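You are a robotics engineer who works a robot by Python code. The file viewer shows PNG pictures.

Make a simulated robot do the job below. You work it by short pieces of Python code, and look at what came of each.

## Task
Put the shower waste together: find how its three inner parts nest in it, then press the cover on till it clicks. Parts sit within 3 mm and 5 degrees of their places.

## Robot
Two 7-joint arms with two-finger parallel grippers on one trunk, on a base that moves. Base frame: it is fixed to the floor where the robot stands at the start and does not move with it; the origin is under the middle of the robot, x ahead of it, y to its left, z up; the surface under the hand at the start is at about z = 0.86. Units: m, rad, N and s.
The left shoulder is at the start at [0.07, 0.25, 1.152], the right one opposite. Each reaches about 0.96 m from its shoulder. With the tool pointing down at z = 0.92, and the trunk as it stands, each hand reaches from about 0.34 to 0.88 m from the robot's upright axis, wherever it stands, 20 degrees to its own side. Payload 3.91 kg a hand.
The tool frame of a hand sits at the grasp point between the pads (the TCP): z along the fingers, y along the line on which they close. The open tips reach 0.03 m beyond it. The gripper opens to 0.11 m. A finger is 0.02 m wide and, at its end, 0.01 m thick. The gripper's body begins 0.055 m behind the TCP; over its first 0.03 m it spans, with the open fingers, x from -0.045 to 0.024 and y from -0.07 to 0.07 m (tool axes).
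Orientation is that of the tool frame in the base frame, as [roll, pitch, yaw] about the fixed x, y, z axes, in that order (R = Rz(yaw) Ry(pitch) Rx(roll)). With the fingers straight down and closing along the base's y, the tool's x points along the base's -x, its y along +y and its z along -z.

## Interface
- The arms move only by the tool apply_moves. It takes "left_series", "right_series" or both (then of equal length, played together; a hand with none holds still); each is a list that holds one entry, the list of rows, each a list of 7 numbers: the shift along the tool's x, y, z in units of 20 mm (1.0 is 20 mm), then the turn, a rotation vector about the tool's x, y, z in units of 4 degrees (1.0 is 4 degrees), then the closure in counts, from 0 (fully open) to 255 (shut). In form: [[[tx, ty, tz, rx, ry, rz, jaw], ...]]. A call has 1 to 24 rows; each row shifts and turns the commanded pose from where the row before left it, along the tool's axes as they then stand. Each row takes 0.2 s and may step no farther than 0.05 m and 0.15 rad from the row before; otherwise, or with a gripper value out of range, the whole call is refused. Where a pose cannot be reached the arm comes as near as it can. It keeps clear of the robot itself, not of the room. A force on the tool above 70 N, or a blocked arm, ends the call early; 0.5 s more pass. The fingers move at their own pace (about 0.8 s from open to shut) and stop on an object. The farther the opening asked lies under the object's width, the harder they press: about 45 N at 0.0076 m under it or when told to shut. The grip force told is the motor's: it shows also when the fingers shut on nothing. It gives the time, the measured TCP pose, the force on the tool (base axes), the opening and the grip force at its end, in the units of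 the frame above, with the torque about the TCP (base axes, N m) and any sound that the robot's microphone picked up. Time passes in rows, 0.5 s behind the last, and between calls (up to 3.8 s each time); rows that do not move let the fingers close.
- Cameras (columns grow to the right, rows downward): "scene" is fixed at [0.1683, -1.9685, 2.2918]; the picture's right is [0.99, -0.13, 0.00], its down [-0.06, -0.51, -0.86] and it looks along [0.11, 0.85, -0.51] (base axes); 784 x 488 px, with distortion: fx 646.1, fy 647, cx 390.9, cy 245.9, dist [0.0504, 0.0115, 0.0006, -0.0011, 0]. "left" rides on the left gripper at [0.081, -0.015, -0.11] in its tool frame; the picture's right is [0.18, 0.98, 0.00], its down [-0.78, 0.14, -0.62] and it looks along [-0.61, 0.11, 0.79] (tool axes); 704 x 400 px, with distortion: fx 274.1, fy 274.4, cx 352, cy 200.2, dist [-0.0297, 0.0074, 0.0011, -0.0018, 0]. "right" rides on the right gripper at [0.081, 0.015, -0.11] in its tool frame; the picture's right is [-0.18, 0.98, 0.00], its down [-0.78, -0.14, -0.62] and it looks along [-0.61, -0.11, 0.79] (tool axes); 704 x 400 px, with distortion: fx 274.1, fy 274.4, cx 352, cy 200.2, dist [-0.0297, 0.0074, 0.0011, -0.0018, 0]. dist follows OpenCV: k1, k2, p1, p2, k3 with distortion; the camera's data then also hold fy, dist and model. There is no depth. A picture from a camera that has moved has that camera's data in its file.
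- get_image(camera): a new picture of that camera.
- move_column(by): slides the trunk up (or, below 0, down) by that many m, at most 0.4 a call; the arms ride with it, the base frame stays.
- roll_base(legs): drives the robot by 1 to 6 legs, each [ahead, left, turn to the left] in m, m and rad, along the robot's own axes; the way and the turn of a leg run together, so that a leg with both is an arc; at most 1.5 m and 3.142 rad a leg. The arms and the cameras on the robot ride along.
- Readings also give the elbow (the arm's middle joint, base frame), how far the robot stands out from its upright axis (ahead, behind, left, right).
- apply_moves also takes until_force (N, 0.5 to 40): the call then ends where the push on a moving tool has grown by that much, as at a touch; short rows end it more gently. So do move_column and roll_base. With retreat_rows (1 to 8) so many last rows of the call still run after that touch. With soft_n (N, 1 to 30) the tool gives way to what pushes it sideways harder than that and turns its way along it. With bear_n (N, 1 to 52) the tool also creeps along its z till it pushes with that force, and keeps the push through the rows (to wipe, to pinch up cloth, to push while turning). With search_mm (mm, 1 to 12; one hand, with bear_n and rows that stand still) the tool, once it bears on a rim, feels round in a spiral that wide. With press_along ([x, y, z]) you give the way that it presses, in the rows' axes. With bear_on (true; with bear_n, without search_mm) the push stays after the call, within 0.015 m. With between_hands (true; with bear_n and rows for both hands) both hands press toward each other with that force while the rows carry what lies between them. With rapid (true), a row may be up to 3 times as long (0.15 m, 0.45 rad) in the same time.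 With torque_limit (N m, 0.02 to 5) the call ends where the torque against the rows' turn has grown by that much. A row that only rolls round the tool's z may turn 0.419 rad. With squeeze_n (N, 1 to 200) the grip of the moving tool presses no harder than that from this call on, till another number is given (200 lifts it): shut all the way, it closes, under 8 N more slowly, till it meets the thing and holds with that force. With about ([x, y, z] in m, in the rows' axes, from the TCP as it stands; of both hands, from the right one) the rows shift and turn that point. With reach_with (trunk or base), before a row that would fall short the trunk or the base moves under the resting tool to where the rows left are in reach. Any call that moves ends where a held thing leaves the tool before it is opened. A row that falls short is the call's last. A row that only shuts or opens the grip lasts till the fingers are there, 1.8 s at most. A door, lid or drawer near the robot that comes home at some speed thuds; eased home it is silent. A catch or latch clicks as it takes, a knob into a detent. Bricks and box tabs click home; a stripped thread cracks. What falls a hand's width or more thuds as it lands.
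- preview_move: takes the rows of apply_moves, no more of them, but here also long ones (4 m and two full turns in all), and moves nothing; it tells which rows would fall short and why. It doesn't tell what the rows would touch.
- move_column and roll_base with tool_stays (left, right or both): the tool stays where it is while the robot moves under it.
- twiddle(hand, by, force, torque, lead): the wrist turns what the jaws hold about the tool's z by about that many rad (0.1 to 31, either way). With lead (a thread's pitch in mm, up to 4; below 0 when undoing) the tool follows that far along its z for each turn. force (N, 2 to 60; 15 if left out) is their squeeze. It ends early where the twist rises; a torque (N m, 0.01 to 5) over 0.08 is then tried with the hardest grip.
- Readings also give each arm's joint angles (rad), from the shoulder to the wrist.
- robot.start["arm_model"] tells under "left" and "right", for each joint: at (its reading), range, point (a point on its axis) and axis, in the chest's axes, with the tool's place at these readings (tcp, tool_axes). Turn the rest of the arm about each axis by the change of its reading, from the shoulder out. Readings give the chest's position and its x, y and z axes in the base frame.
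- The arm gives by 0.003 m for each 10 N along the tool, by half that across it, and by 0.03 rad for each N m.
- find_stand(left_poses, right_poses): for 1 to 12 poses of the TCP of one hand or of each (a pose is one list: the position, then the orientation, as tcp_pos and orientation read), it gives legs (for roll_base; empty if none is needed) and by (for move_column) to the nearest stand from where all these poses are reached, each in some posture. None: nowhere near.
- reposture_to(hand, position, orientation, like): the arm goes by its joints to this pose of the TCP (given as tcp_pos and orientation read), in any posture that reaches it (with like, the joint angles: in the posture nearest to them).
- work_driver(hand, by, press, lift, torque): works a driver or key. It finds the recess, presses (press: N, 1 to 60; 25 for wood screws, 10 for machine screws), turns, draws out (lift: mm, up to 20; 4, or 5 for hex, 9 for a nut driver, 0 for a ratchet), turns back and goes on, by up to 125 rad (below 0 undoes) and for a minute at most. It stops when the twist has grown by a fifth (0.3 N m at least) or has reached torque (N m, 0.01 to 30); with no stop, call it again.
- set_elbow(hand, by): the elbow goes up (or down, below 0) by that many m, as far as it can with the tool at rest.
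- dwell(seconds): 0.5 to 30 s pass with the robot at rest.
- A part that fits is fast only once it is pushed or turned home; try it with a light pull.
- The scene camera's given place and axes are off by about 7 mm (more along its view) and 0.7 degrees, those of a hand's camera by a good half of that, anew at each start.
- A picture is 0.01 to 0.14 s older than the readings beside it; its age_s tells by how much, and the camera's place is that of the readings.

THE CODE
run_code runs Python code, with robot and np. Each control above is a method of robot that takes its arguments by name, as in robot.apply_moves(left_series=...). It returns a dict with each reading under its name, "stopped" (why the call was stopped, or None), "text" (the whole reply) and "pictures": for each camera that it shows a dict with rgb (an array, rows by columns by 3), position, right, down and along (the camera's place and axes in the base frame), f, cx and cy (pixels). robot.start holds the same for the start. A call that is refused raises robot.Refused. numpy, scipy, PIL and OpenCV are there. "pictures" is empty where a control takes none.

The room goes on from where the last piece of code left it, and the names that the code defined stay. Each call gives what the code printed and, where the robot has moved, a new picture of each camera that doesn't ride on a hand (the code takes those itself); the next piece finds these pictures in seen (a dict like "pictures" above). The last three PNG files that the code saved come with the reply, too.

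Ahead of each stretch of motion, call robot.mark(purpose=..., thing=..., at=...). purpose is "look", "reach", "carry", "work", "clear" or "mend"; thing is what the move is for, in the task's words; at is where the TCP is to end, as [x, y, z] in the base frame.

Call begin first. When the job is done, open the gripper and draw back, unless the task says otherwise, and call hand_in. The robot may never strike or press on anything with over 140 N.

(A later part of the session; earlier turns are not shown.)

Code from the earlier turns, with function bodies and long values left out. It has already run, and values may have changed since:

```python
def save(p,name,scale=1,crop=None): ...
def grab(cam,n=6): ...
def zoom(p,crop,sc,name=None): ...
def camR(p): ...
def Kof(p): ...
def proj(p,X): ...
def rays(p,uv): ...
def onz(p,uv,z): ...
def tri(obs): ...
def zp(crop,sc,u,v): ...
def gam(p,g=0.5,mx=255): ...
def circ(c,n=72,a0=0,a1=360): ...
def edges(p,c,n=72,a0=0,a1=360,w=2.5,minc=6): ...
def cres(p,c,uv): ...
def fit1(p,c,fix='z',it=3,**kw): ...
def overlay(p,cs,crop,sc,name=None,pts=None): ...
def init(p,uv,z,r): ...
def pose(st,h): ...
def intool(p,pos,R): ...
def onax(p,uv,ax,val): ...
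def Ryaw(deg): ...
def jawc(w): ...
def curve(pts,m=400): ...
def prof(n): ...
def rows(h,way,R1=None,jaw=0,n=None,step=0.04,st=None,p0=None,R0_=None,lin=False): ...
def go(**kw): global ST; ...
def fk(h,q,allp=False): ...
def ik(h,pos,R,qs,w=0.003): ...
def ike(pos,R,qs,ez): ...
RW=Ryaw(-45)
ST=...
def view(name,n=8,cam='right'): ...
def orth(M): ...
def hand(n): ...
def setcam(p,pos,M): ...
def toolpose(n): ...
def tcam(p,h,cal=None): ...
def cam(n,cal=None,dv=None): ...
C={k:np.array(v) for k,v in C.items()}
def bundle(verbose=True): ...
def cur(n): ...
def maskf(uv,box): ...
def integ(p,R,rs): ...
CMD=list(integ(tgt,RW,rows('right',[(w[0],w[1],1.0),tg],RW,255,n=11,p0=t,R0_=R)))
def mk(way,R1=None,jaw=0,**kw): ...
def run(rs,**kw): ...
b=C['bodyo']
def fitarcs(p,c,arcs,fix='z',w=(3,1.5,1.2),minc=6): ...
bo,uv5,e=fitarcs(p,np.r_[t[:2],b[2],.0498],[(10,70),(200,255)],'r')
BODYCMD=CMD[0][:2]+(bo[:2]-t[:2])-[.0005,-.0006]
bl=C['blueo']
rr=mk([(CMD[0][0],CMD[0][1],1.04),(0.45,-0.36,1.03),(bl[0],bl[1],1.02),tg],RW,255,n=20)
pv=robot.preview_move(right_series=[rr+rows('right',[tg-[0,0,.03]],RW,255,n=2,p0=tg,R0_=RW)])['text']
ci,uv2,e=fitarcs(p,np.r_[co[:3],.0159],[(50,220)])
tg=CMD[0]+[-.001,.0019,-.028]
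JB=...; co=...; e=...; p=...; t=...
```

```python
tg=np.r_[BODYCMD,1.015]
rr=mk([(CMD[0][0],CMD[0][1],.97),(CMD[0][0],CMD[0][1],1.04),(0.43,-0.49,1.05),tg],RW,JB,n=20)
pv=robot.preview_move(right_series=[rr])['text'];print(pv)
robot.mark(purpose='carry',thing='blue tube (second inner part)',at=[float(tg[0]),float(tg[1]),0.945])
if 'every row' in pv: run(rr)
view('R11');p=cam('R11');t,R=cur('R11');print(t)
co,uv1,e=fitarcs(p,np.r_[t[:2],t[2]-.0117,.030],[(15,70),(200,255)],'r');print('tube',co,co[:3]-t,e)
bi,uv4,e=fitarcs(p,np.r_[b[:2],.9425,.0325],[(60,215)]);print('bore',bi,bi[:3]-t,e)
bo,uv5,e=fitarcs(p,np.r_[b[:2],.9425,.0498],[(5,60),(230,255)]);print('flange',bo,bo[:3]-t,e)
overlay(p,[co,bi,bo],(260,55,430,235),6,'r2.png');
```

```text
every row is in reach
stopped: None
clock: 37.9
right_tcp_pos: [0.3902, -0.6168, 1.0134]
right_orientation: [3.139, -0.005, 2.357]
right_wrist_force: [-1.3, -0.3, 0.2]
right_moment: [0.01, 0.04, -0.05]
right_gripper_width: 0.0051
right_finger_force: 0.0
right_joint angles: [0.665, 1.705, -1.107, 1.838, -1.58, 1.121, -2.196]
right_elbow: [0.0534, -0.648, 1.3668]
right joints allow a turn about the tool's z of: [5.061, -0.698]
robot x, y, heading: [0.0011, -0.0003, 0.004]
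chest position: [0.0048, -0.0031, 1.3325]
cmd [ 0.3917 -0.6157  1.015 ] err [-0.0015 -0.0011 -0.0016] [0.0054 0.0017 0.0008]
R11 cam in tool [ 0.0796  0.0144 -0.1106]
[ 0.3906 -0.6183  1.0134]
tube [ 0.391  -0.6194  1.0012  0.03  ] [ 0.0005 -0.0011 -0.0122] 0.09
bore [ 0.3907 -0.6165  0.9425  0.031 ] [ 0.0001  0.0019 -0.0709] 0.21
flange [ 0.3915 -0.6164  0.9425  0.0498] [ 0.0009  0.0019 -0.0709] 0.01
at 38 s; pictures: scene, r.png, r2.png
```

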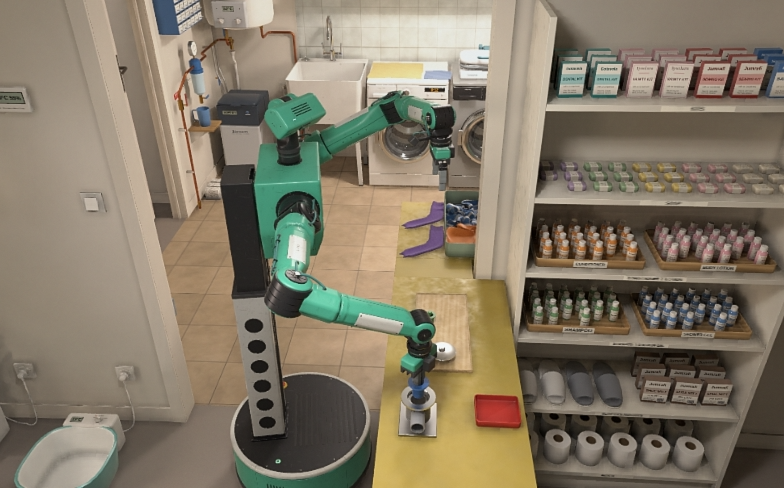

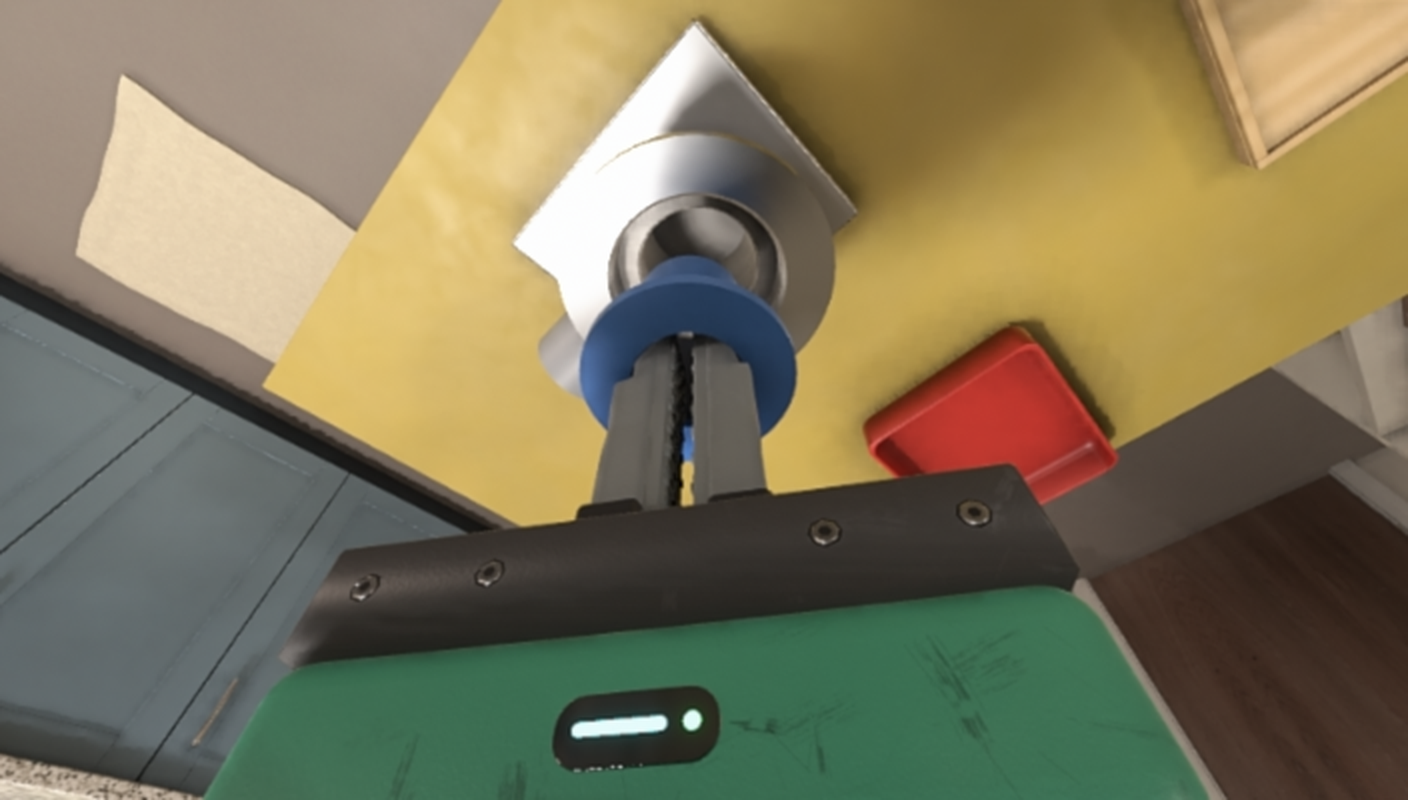

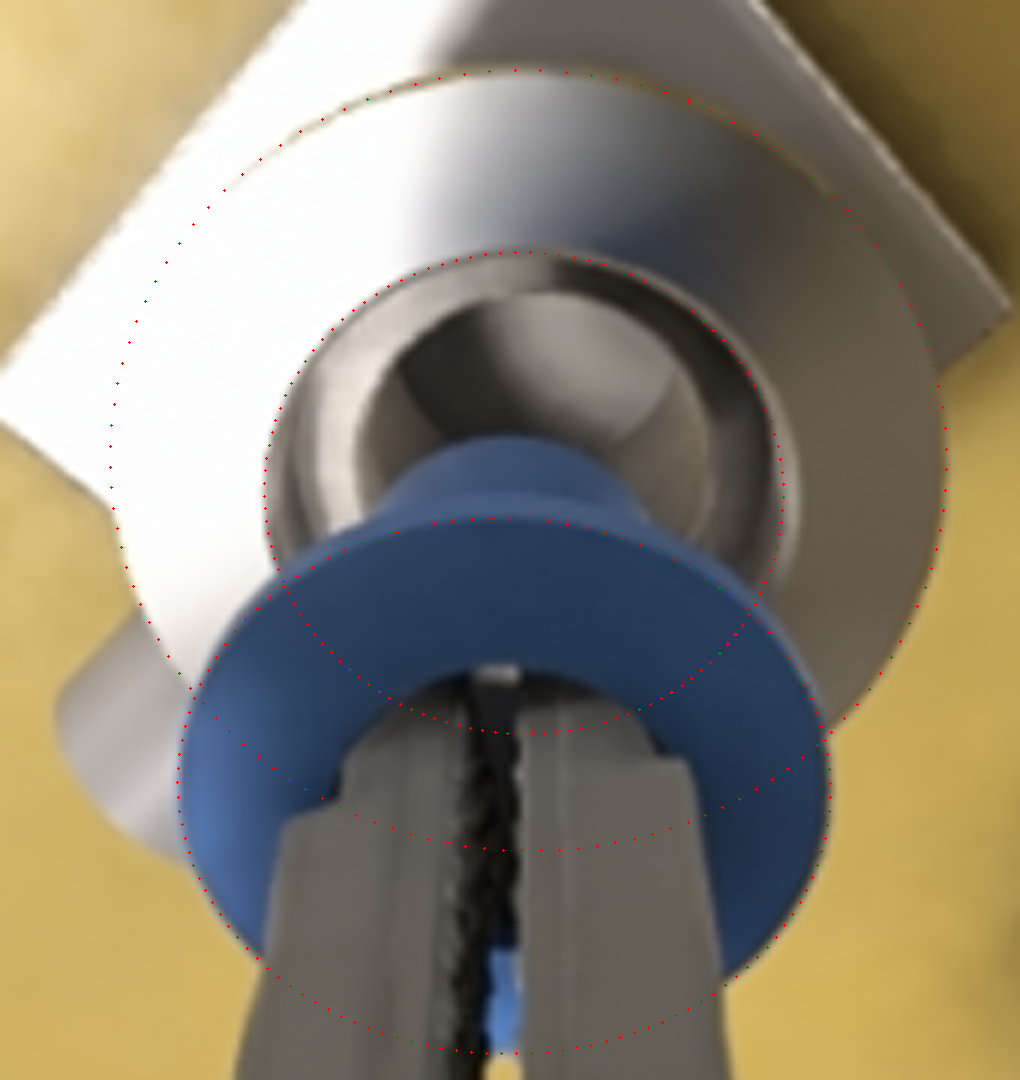

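```python
tg=np.array([.3918,-.6147,.963])
run(mk([tg+[0,0,.03],tg],RW,JB,n=5))
view('R12');p=cam('R12');t,R=cur('R12');print(t)
co,uv1,e=fitarcs(p,np.r_[t[:2],t[2]-.0117,.030],[(15,70),(200,255)],'r');print('tube',co,co[:3]-t,e)
bo,uv5,e=fitarcs(p,np.r_[t[:2],.942,.0498],[(0,70),(200,260)],'r',w=(5,3,1.5,1.2));print('flange',bo,bo[:3]-t,e)
overlay(p,[co,bo],(240,85,450,265),6,'r2.png');
```

```text
stopped: None
clock: 39.4
right_tcp_pos: [0.3916, -0.6155, 0.9612]
right_orientation: [3.141, -0.005, 2.357]
right_wrist_force: [-0.3, 0.5, -1.3]
right_moment: [0.02, 0.02, -0.01]
right_gripper_width: 0.0051
right_finger_force: 0.0
right_joint angles: [0.611, 1.635, -1.148, 1.784, -1.635, 1.033, -2.178]
right_elbow: [0.0741, -0.65, 1.343]
right joints allow a turn about the tool's z of: [5.061, -0.698]
robot x, y, heading: [0.0011, -0.0003, 0.004]
chest position: [0.0049, -0.0031, 1.3325]
cmd [ 0.3918 -0.6147  0.963 ] err [-0.0002 -0.0008 -0.0018] [0.004  0.0031 0.0008]
R12 cam in tool [ 0.0814  0.0144 -0.1098]
[ 0.3908 -0.6158  0.9606]
tube [ 0.3906 -0.6155  0.9497  0.03  ] [-0.0002  0.0002 -0.0109] 0.35
flange [ 0.3914 -0.6157  0.9418  0.0498] [ 0.0006  0.     -0.0188] 0.09
at 39 s; pictures: scene, r.png, r2.png
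```

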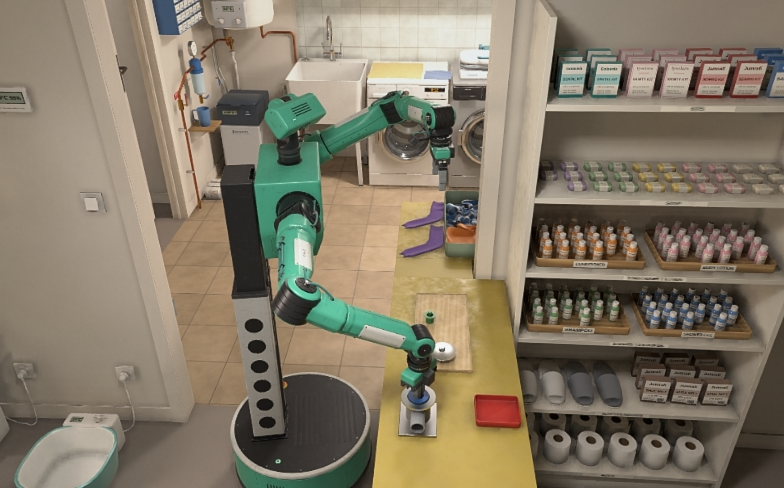

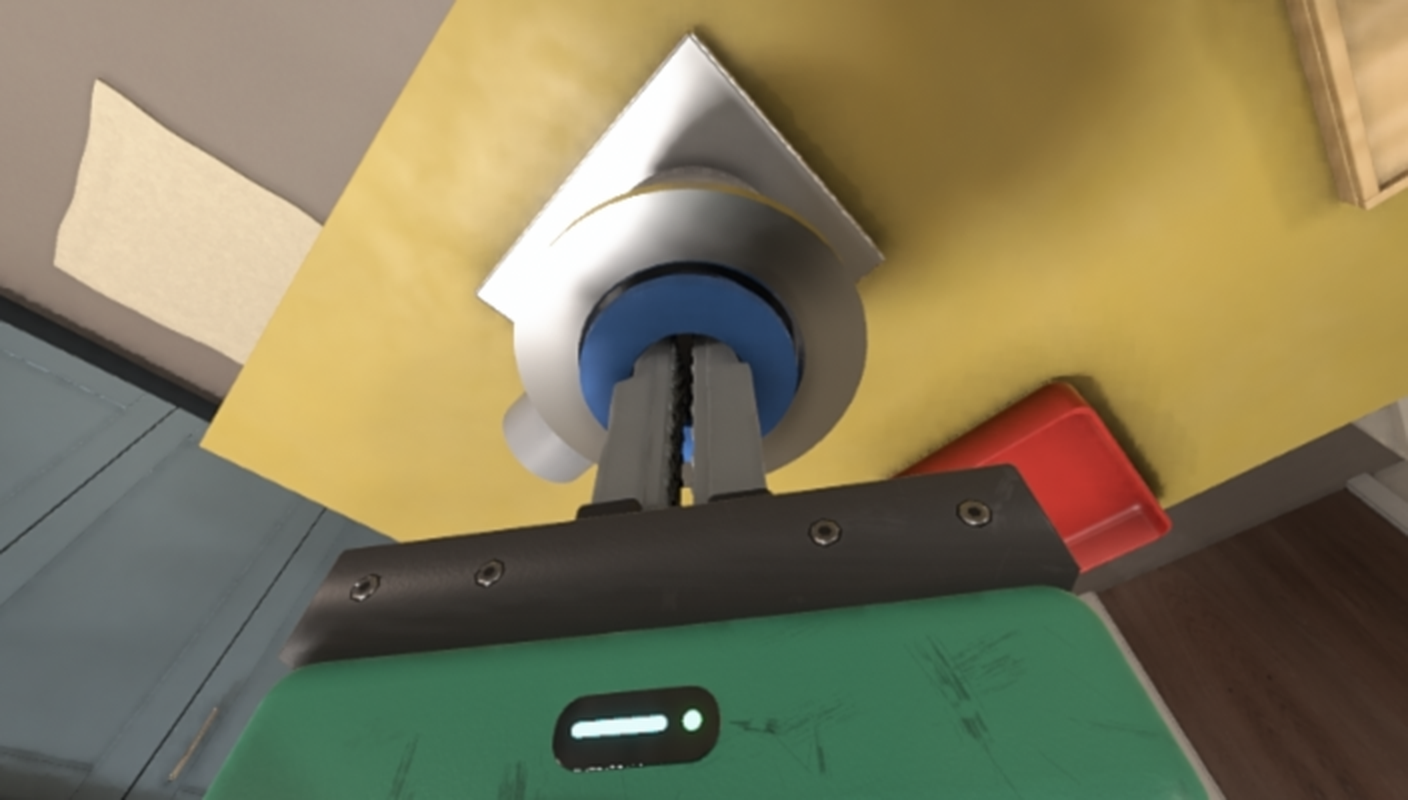

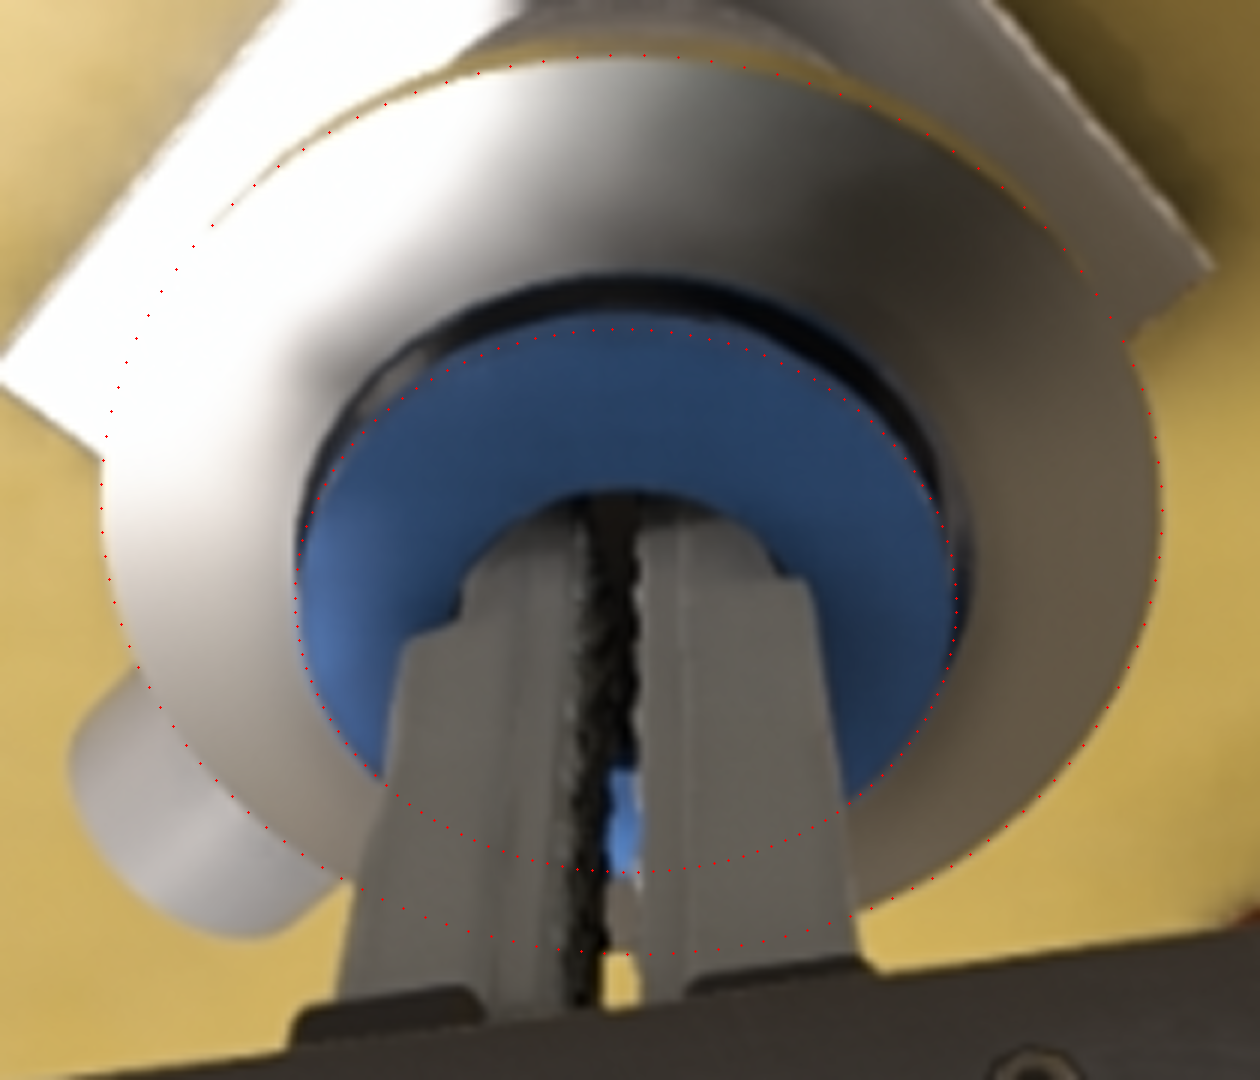

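```python
tg=CMD[0]+[.0001,.0003,0];tg[2]=.936
run(mk([tg+[0,0,.024],tg],RW,JB,n=7,lin=True),until_force=4)
view('R13');p=cam('R13');t,R=cur('R13');print(t)
bo,uv5,e=fitarcs(p,np.r_[t[:2],.942,.0498],[(0,70),(200,260)],'r',w=(5,3,1.5,1.2));print('flange',bo,bo[:3]-t,e)
co,uv1,e=fitarcs(p,np.r_[t[:2],t[2]-.0117,.030],[(15,60),(210,255)],'r');print('tube',co,co[:3]-t,e)
overlay(p,[co,bo],(230,100,460,280),6,'r2.png');
```

```text
stopped: stopped in row 6 (right hand): the force on the tool changed by as much as was asked; the commanded pose now lies on the row's line, as far along as the tool got
clock: 41.0
right_tcp_pos: [0.3922, -0.6158, 0.9464]
right_orientation: [3.141, -0.003, 2.357]
right_wrist_force: [0.5, -0.2, 0.9]
right_moment: [-0.04, -0.03, -0.07]
right_gripper_width: 0.0051
right_finger_force: 0.0
right_joint angles: [0.597, 1.613, -1.155, 1.765, -1.651, 1.014, -2.175]
right_elbow: [0.0772, -0.6498, 1.3368]
right joints allow a turn about the tool's z of: [5.061, -0.698]
robot x, y, heading: [0.0011, -0.0003, 0.004]
chest position: [0.0047, -0.0029, 1.3324]
stopped in row 6 (right hand): the force on the tool changed by as much as was asked; the commanded pose now lies on the row's line, as far along as the tool got
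cmd [ 0.3919 -0.6144  0.936 ] err [ 0.0003 -0.0014  0.0104] [0.0025 0.0017 0.0008]
R13 cam in tool [ 0.0808  0.0148 -0.1118]
[ 0.3922 -0.6162  0.9478]
flange [ 0.3918 -0.6165  0.9427  0.0498] [-0.0003 -0.0003 -0.0051] 0.1
tube [ 0.392  -0.6145  0.9393  0.03  ] [-0.0001  0.0017 -0.0085] 0.17
at 41 s; pictures: scene, r.png, r2.png
```

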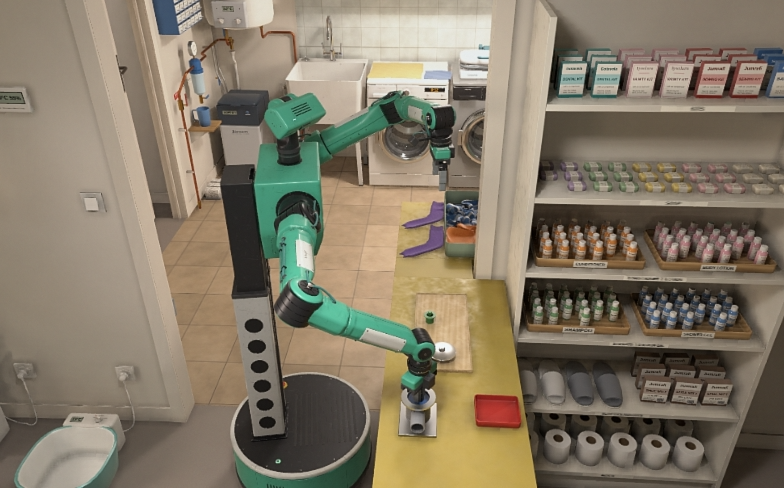

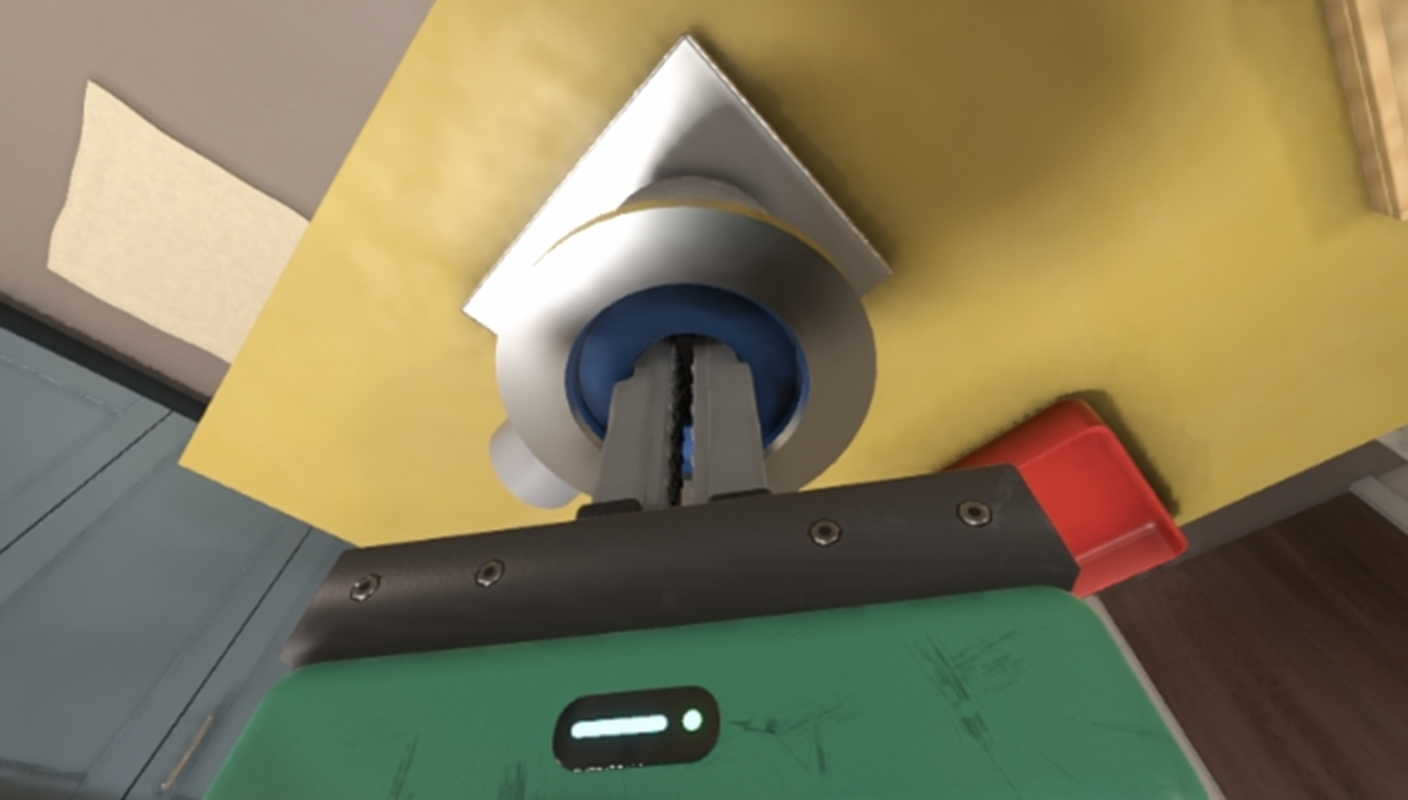

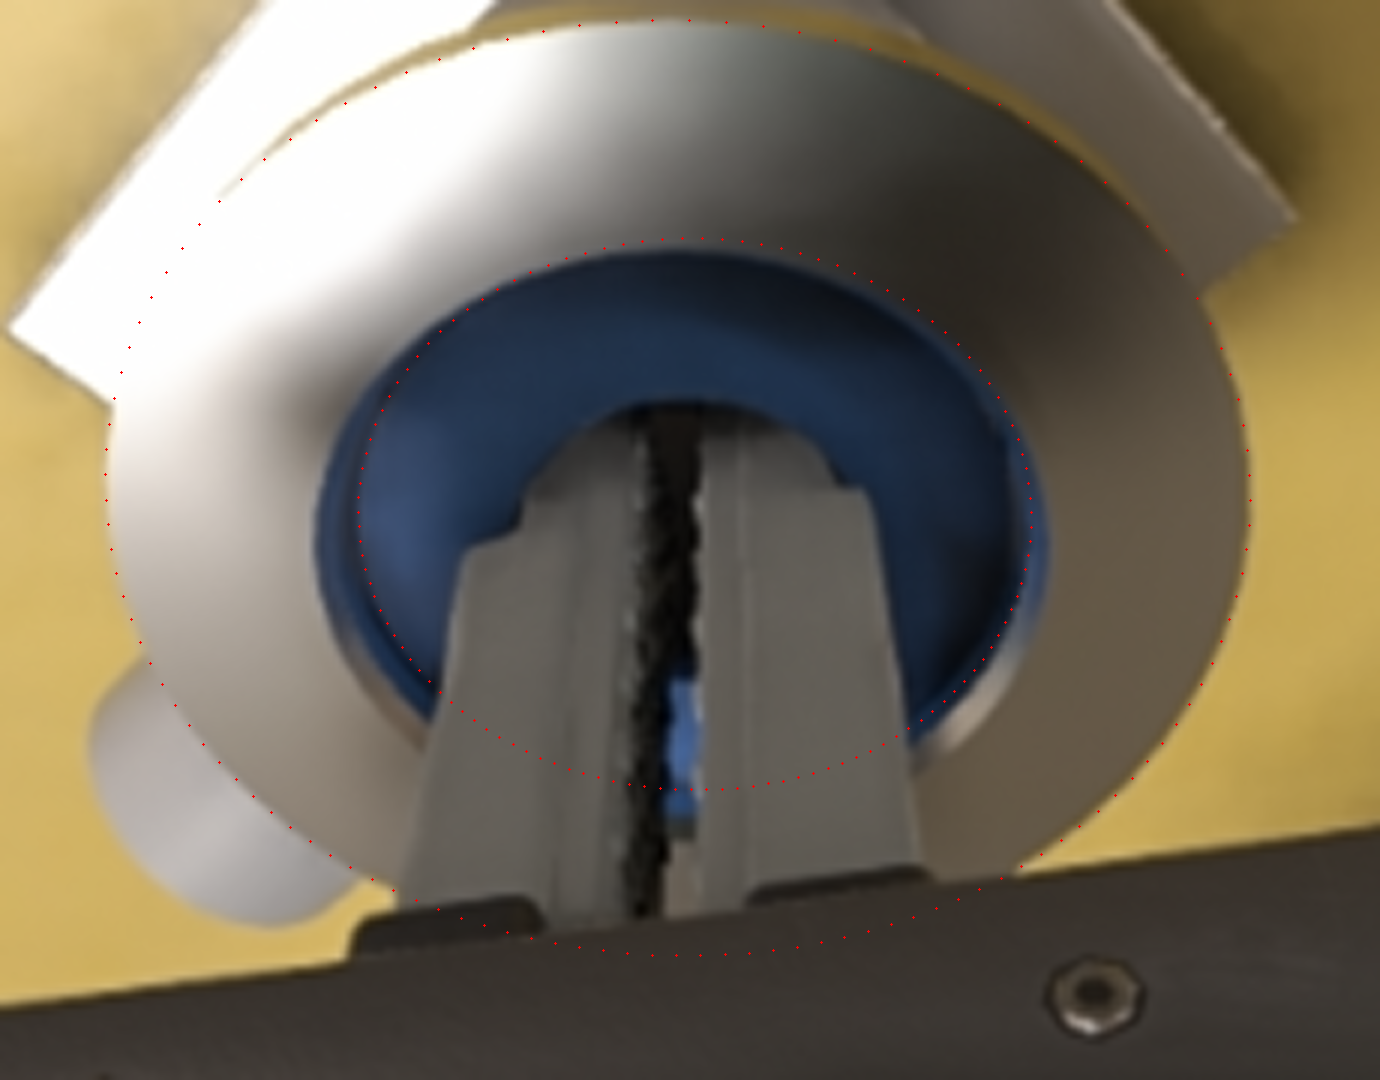

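```python
CMD[0][2]=.9468;BODYCMD=CMD[0][:2].copy()
g=C['greeno'];tg=np.array([g[0]-.001,g[1]+.0015,.944]);JG=jawc(.034)
up=[[0,0,-d/.02,0,0,0,255] for d in(.003,.007,.012,.018)]
p1,R1_=integ(*CMD,up)
def rows_from(p,R,way,jaw,n,v0):
    # continues at speed, eases out at the end
    global prof
    old=prof
    def pr(n):
        t=(np.arange(n)+.5)/n;v=np.minimum(v0+(1-v0)*np.minimum(1,t/.2),np.sin(np.minimum(1,(1-t)/.3)*np.pi/2));return np.cumsum(v)/v.sum()
    prof=pr
    try:return rows('right',way,RW,jaw,n=n,p0=p,R0_=R)
    finally:prof=old
rr=up+rows_from(p1,R1_,[(p1[0],p1[1],1.03),(0.45,-0.40,1.02),(tg[0],tg[1],1.01),tg],lambda i,n:255 if i<3 else JG,17,.55)
pv=robot.preview_move(right_series=[rr])['text'];print(pv)
robot.mark(purpose='clear',thing='blue tube (second inner part)',at=CMD[0].tolist())
run([[0,0,0,0,0,0,255]])
if ST['right_gripper_width']<0.001 and 'every row' in pv:
    robot.mark(purpose='reach',thing='green basket (third inner part)',at=[float(g[0]),float(g[1]),0.928])
    run(rr)
view('R14');p=cam('R14');t,R=cur('R14');print(t)
co,uv1,e=fitarcs(p,np.r_[g[:3],.0209],[(50,80),(190,220),(290,340)],'r',w=(5,3,1.5,1.2));print('green',co,co[:3]-t,e)
kn=np.r_[co[:2],co[2]+.0146,.0062]
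overlay(p,[co,kn],(270,80,420,210),8,'r2.png');
zoom(grab('scene',6),(390,370,450,445),12,'s.png');
```

```text
every row is in reach
stopped: None
clock: 41.8
right_tcp_pos: [0.3924, -0.6152, 0.9469]
right_orientation: [3.141, -0.005, 2.357]
right_wrist_force: [0.1, 0.8, -0.1]
right_mean force: [-0.05, 0.23, 0.43]
right_moment: [0.03, 0.02, 0.0]
right_gripper_width: 0.0
right_finger_force: 33.4
right_joint angles: [0.595, 1.614, -1.155, 1.766, -1.649, 1.014, -2.175]
right_elbow: [0.0772, -0.6498, 1.3368]
right joints allow a turn about the tool's z of: [5.061, -0.698]
robot x, y, heading: [0.0011, -0.0003, 0.004]
chest position: [0.0048, -0.003, 1.3325]
cmd [ 0.3919 -0.6144  0.9468] err [ 0.0005 -0.0008  0.0001] [0.004  0.0031 0.0008]
stopped: None
clock: 46.4
right_tcp_pos: [0.4993, -0.1784, 0.9446]
right_orientation: [3.141, -0.005, 2.357]
right_wrist_force: [0.2, 0.6, 0.7]
right_moment: [-0.03, -0.01, -0.04]
right_gripper_width: 0.0342
right_finger_force: 0.1
right_joint angles: [0.827, 0.71, -1.175, 1.923, -2.124, 1.63, -1.274]
right_elbow: [0.3067, -0.4972, 1.1245]
right joints allow a turn about the tool's z of: [4.538, -1.745]
robot x, y, heading: [0.0011, -0.0003, 0.004]
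chest position: [0.0059, -0.0009, 1.332]
cmd [ 0.4989 -0.1786  0.944 ] err [0.0004 0.0002 0.0006] [0.004  0.0031 0.0008]
R14 cam in tool [ 0.0808  0.0142 -0.1104]
[ 0.4986 -0.1793  0.9445]
green [ 0.4987 -0.1798  0.894   0.0209] [ 0.0001 -0.0005 -0.0504] 0.1
at 46 s; pictures: scene, r.png, r2.png, s.png
```

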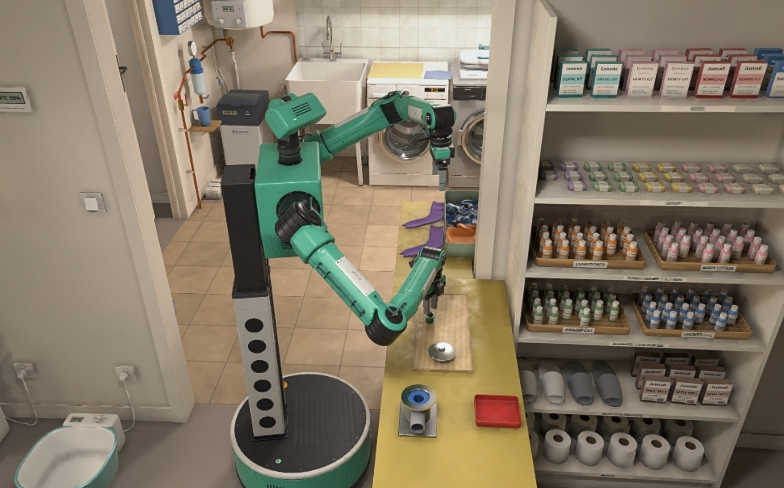

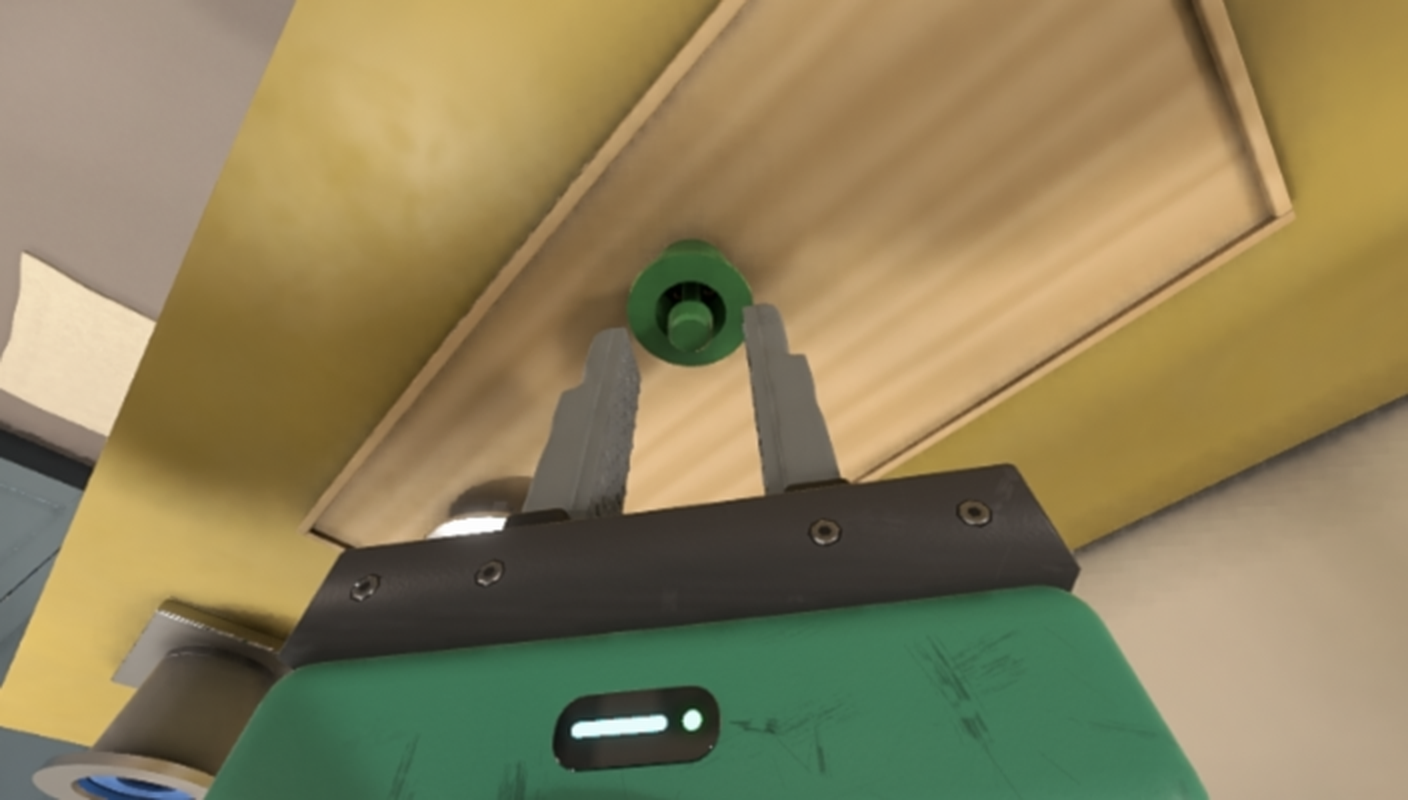

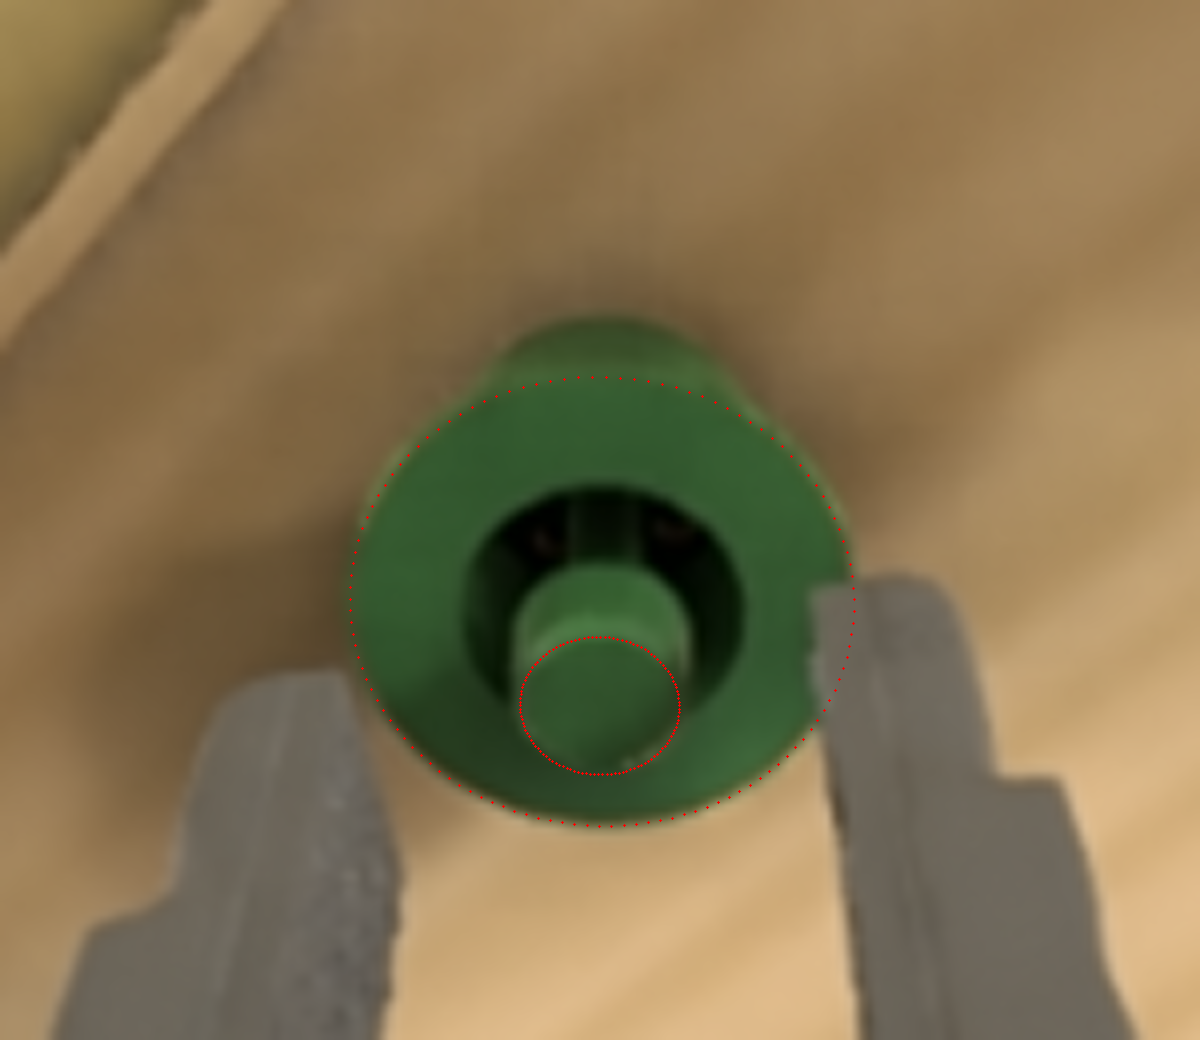

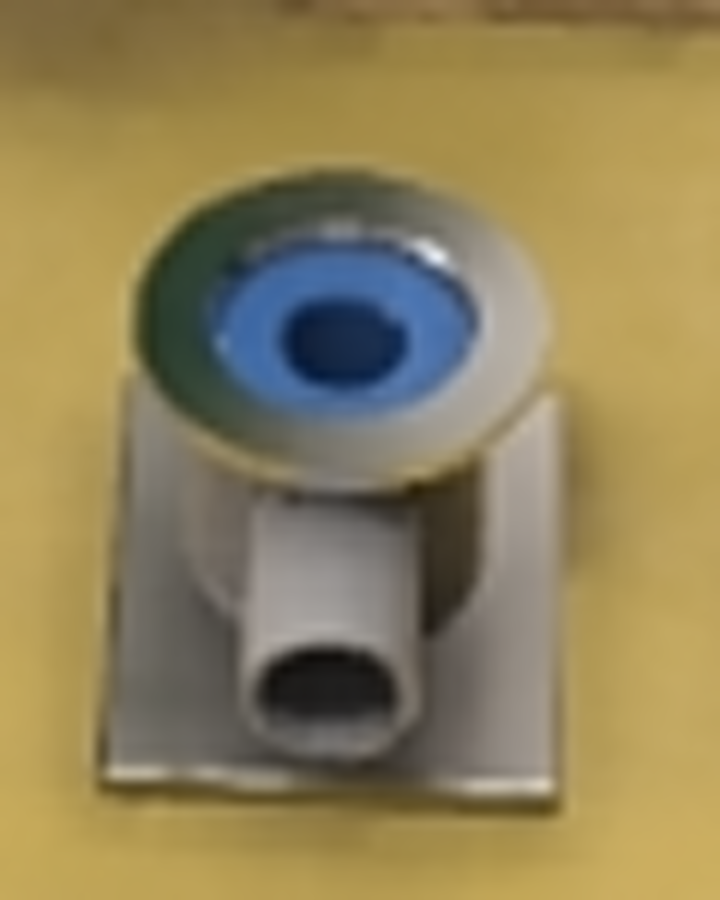

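```python
tg=CMD[0]+[-.0002,.0001,-.0178];JH=jawc(.009)
run(mk([tg],RW,lambda i,n:jawc(.026),n=3)+[[0,0,0,0,0,0,jawc(.02)],[0,0,0,0,0,0,JH],[0,0,0,0,0,0,JH]])
view('R15');p=cam('R15');t,R=cur('R15');print(t)
co,uv1,e=fitarcs(p,np.r_[t[:2],t[2]-.0326,.0209],[(40,80),(190,215),(300,330)],'r',w=(3,1.5,1.2));print('green',co,co[:3]-t,e)
overlay(p,[co],(280,110,410,230),9,'r2.png');
```

```text
stopped: None
clock: 48.4
right_tcp_pos: [0.4984, -0.1792, 0.9292]
right_orientation: [3.141, -0.007, 2.357]
right_wrist_force: [-0.8, 0.6, 4.7]
right_mean force: [0.31, 0.66, 5.13]
right_moment: [0.0, 0.05, 0.0]
right_gripper_width: 0.0128
right_finger_force: 21.8
right_joint angles: [0.808, 0.709, -1.189, 1.902, -2.145, 1.6, -1.286]
right_elbow: [0.3039, -0.4964, 1.1202]
right joints allow a turn about the tool's z of: [4.712, -1.745]
robot x, y, heading: [0.0011, -0.0003, 0.004]
chest position: [0.004, -0.0008, 1.3318]
cmd [ 0.4987 -0.1785  0.9262] err [-0.0003 -0.0007  0.003 ] [0.0054 0.0045 0.0008]
R15 cam in tool [ 0.0816  0.014  -0.1087]
[ 0.4971 -0.1796  0.9275]
green [ 0.4976 -0.1807  0.8937  0.0209] [ 0.0004 -0.0011 -0.0338] 0.09
at 48 s; pictures: scene, r.png, r2.png
```

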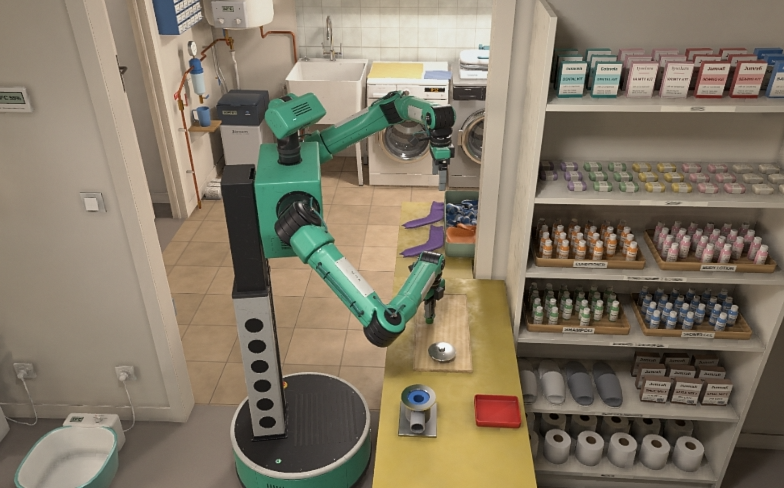

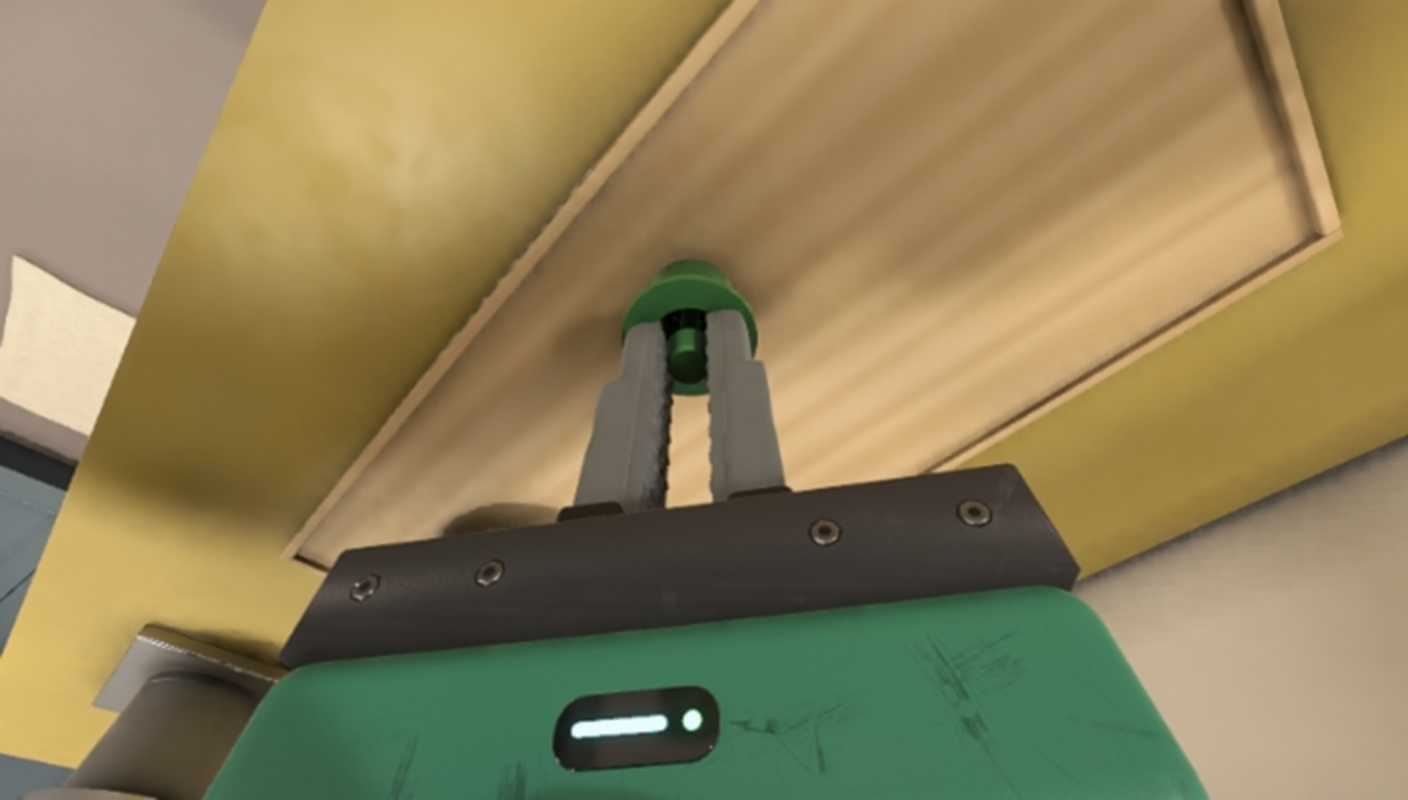

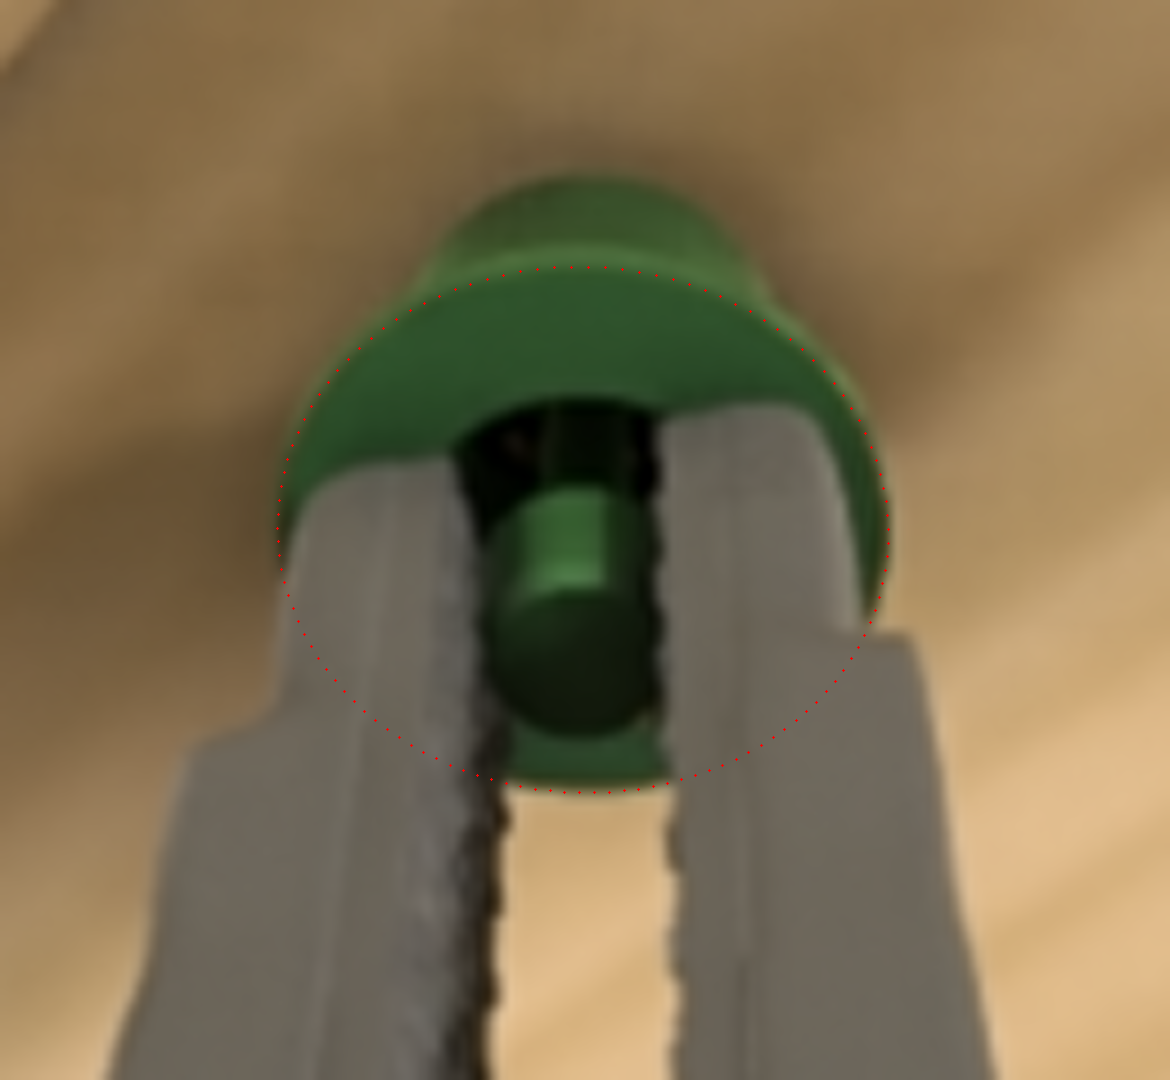

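```python
tg=np.r_[BODYCMD,1.008]
rr=mk([(CMD[0][0],CMD[0][1],1.03),(0.44,-0.42,1.05),(tg[0],tg[1],1.06),tg],RW,JH,n=19)
print(np.array([integ(*CMD,rr[:i+1])[0] for i in range(len(rr))])[-6:])
pv=robot.preview_move(right_series=[rr])['text'];print(pv)
robot.mark(purpose='carry',thing='green basket (third inner part)',at=[float(tg[0]),float(tg[1]),0.973])
if 'every row' in pv: run(rr)
view('R16');p=cam('R16');t,R=cur('R16');print(t)
co,uv1,e=fitarcs(p,np.r_[t[:2],t[2]-.0338,.0209],[(40,80),(190,215),(300,330)],'r',w=(2,1.5,1.2));print('green',co,co[:3]-t,e)
cb,uv1,e=fitarcs(p,np.r_[co[:2],co[2]-.028,.0135],[(85,185)],'zr',w=(2,1.5,1.2));print('green bottom',cb,cb[:3]-t,e)
bo,uv5,e=fitarcs(p,np.r_[t[:2],.942,.0498],[(-10,70),(100,160),(215,270),(308,322)],'r',w=(5,3,1.5,1.2));print('flange',bo,bo[:3]-t,e)
ci,uv2,e=fitarcs(p,np.r_[bo[:2],bo[2]-.007,.016],[(70,200)],'zr',w=(2,1.5,1.2));print('tube hole',ci,ci[:3]-t,e)
overlay(p,[co,cb,bo,ci],(260,60,430,220),7,'r2.png');
```

```text
[[ 0.4116 -0.5346  1.0554]
 [ 0.4035 -0.5677  1.0527]
 [ 0.3967 -0.5949  1.0431]
 [ 0.3929 -0.6103  1.0269]
 [ 0.392  -0.6142  1.013 ]
 [ 0.3919 -0.6144  1.008 ]]
every row is in reach
stopped: None
clock: 52.6
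right_tcp_pos: [0.3927, -0.6142, 1.0086]
right_orientation: [-3.141, -0.007, 2.357]
right_wrist_force: [0.7, 0.0, 0.0]
right_moment: [-0.01, 0.01, -0.06]
right_gripper_width: 0.0128
right_finger_force: 21.7
right_joint angles: [0.627, 1.696, -1.073, 1.841, -1.588, 1.119, -2.18]
right_elbow: [0.0583, -0.6486, 1.3668]
right joints allow a turn about the tool's z of: [5.061, -0.698]
robot x, y, heading: [0.0011, -0.0003, 0.004]
chest position: [0.0032, -0.0034, 1.3325]
cmd [ 0.3919 -0.6144  1.008 ] err [0.0008 0.0002 0.0006] [0.0045 0.0054 0.0008]
R16 cam in tool [ 0.0828  0.0165 -0.1123]
[ 0.3926 -0.6119  1.0105]
green [ 0.3929 -0.613   0.9767  0.0209] [ 0.0004 -0.0011 -0.0338] 0.07
green bottom [ 0.3917 -0.6115  0.9487  0.0135] [-0.0008  0.0004 -0.0618] 0.13
flange [ 0.3925 -0.6151  0.943   0.0498] [-0.0001 -0.0032 -0.0675] 0.11
tube hole [ 0.3932 -0.6161  0.936   0.016 ] [ 0.0006 -0.0041 -0.0745] 0.1
at 53 s; pictures: scene, r.png, r2.png
```

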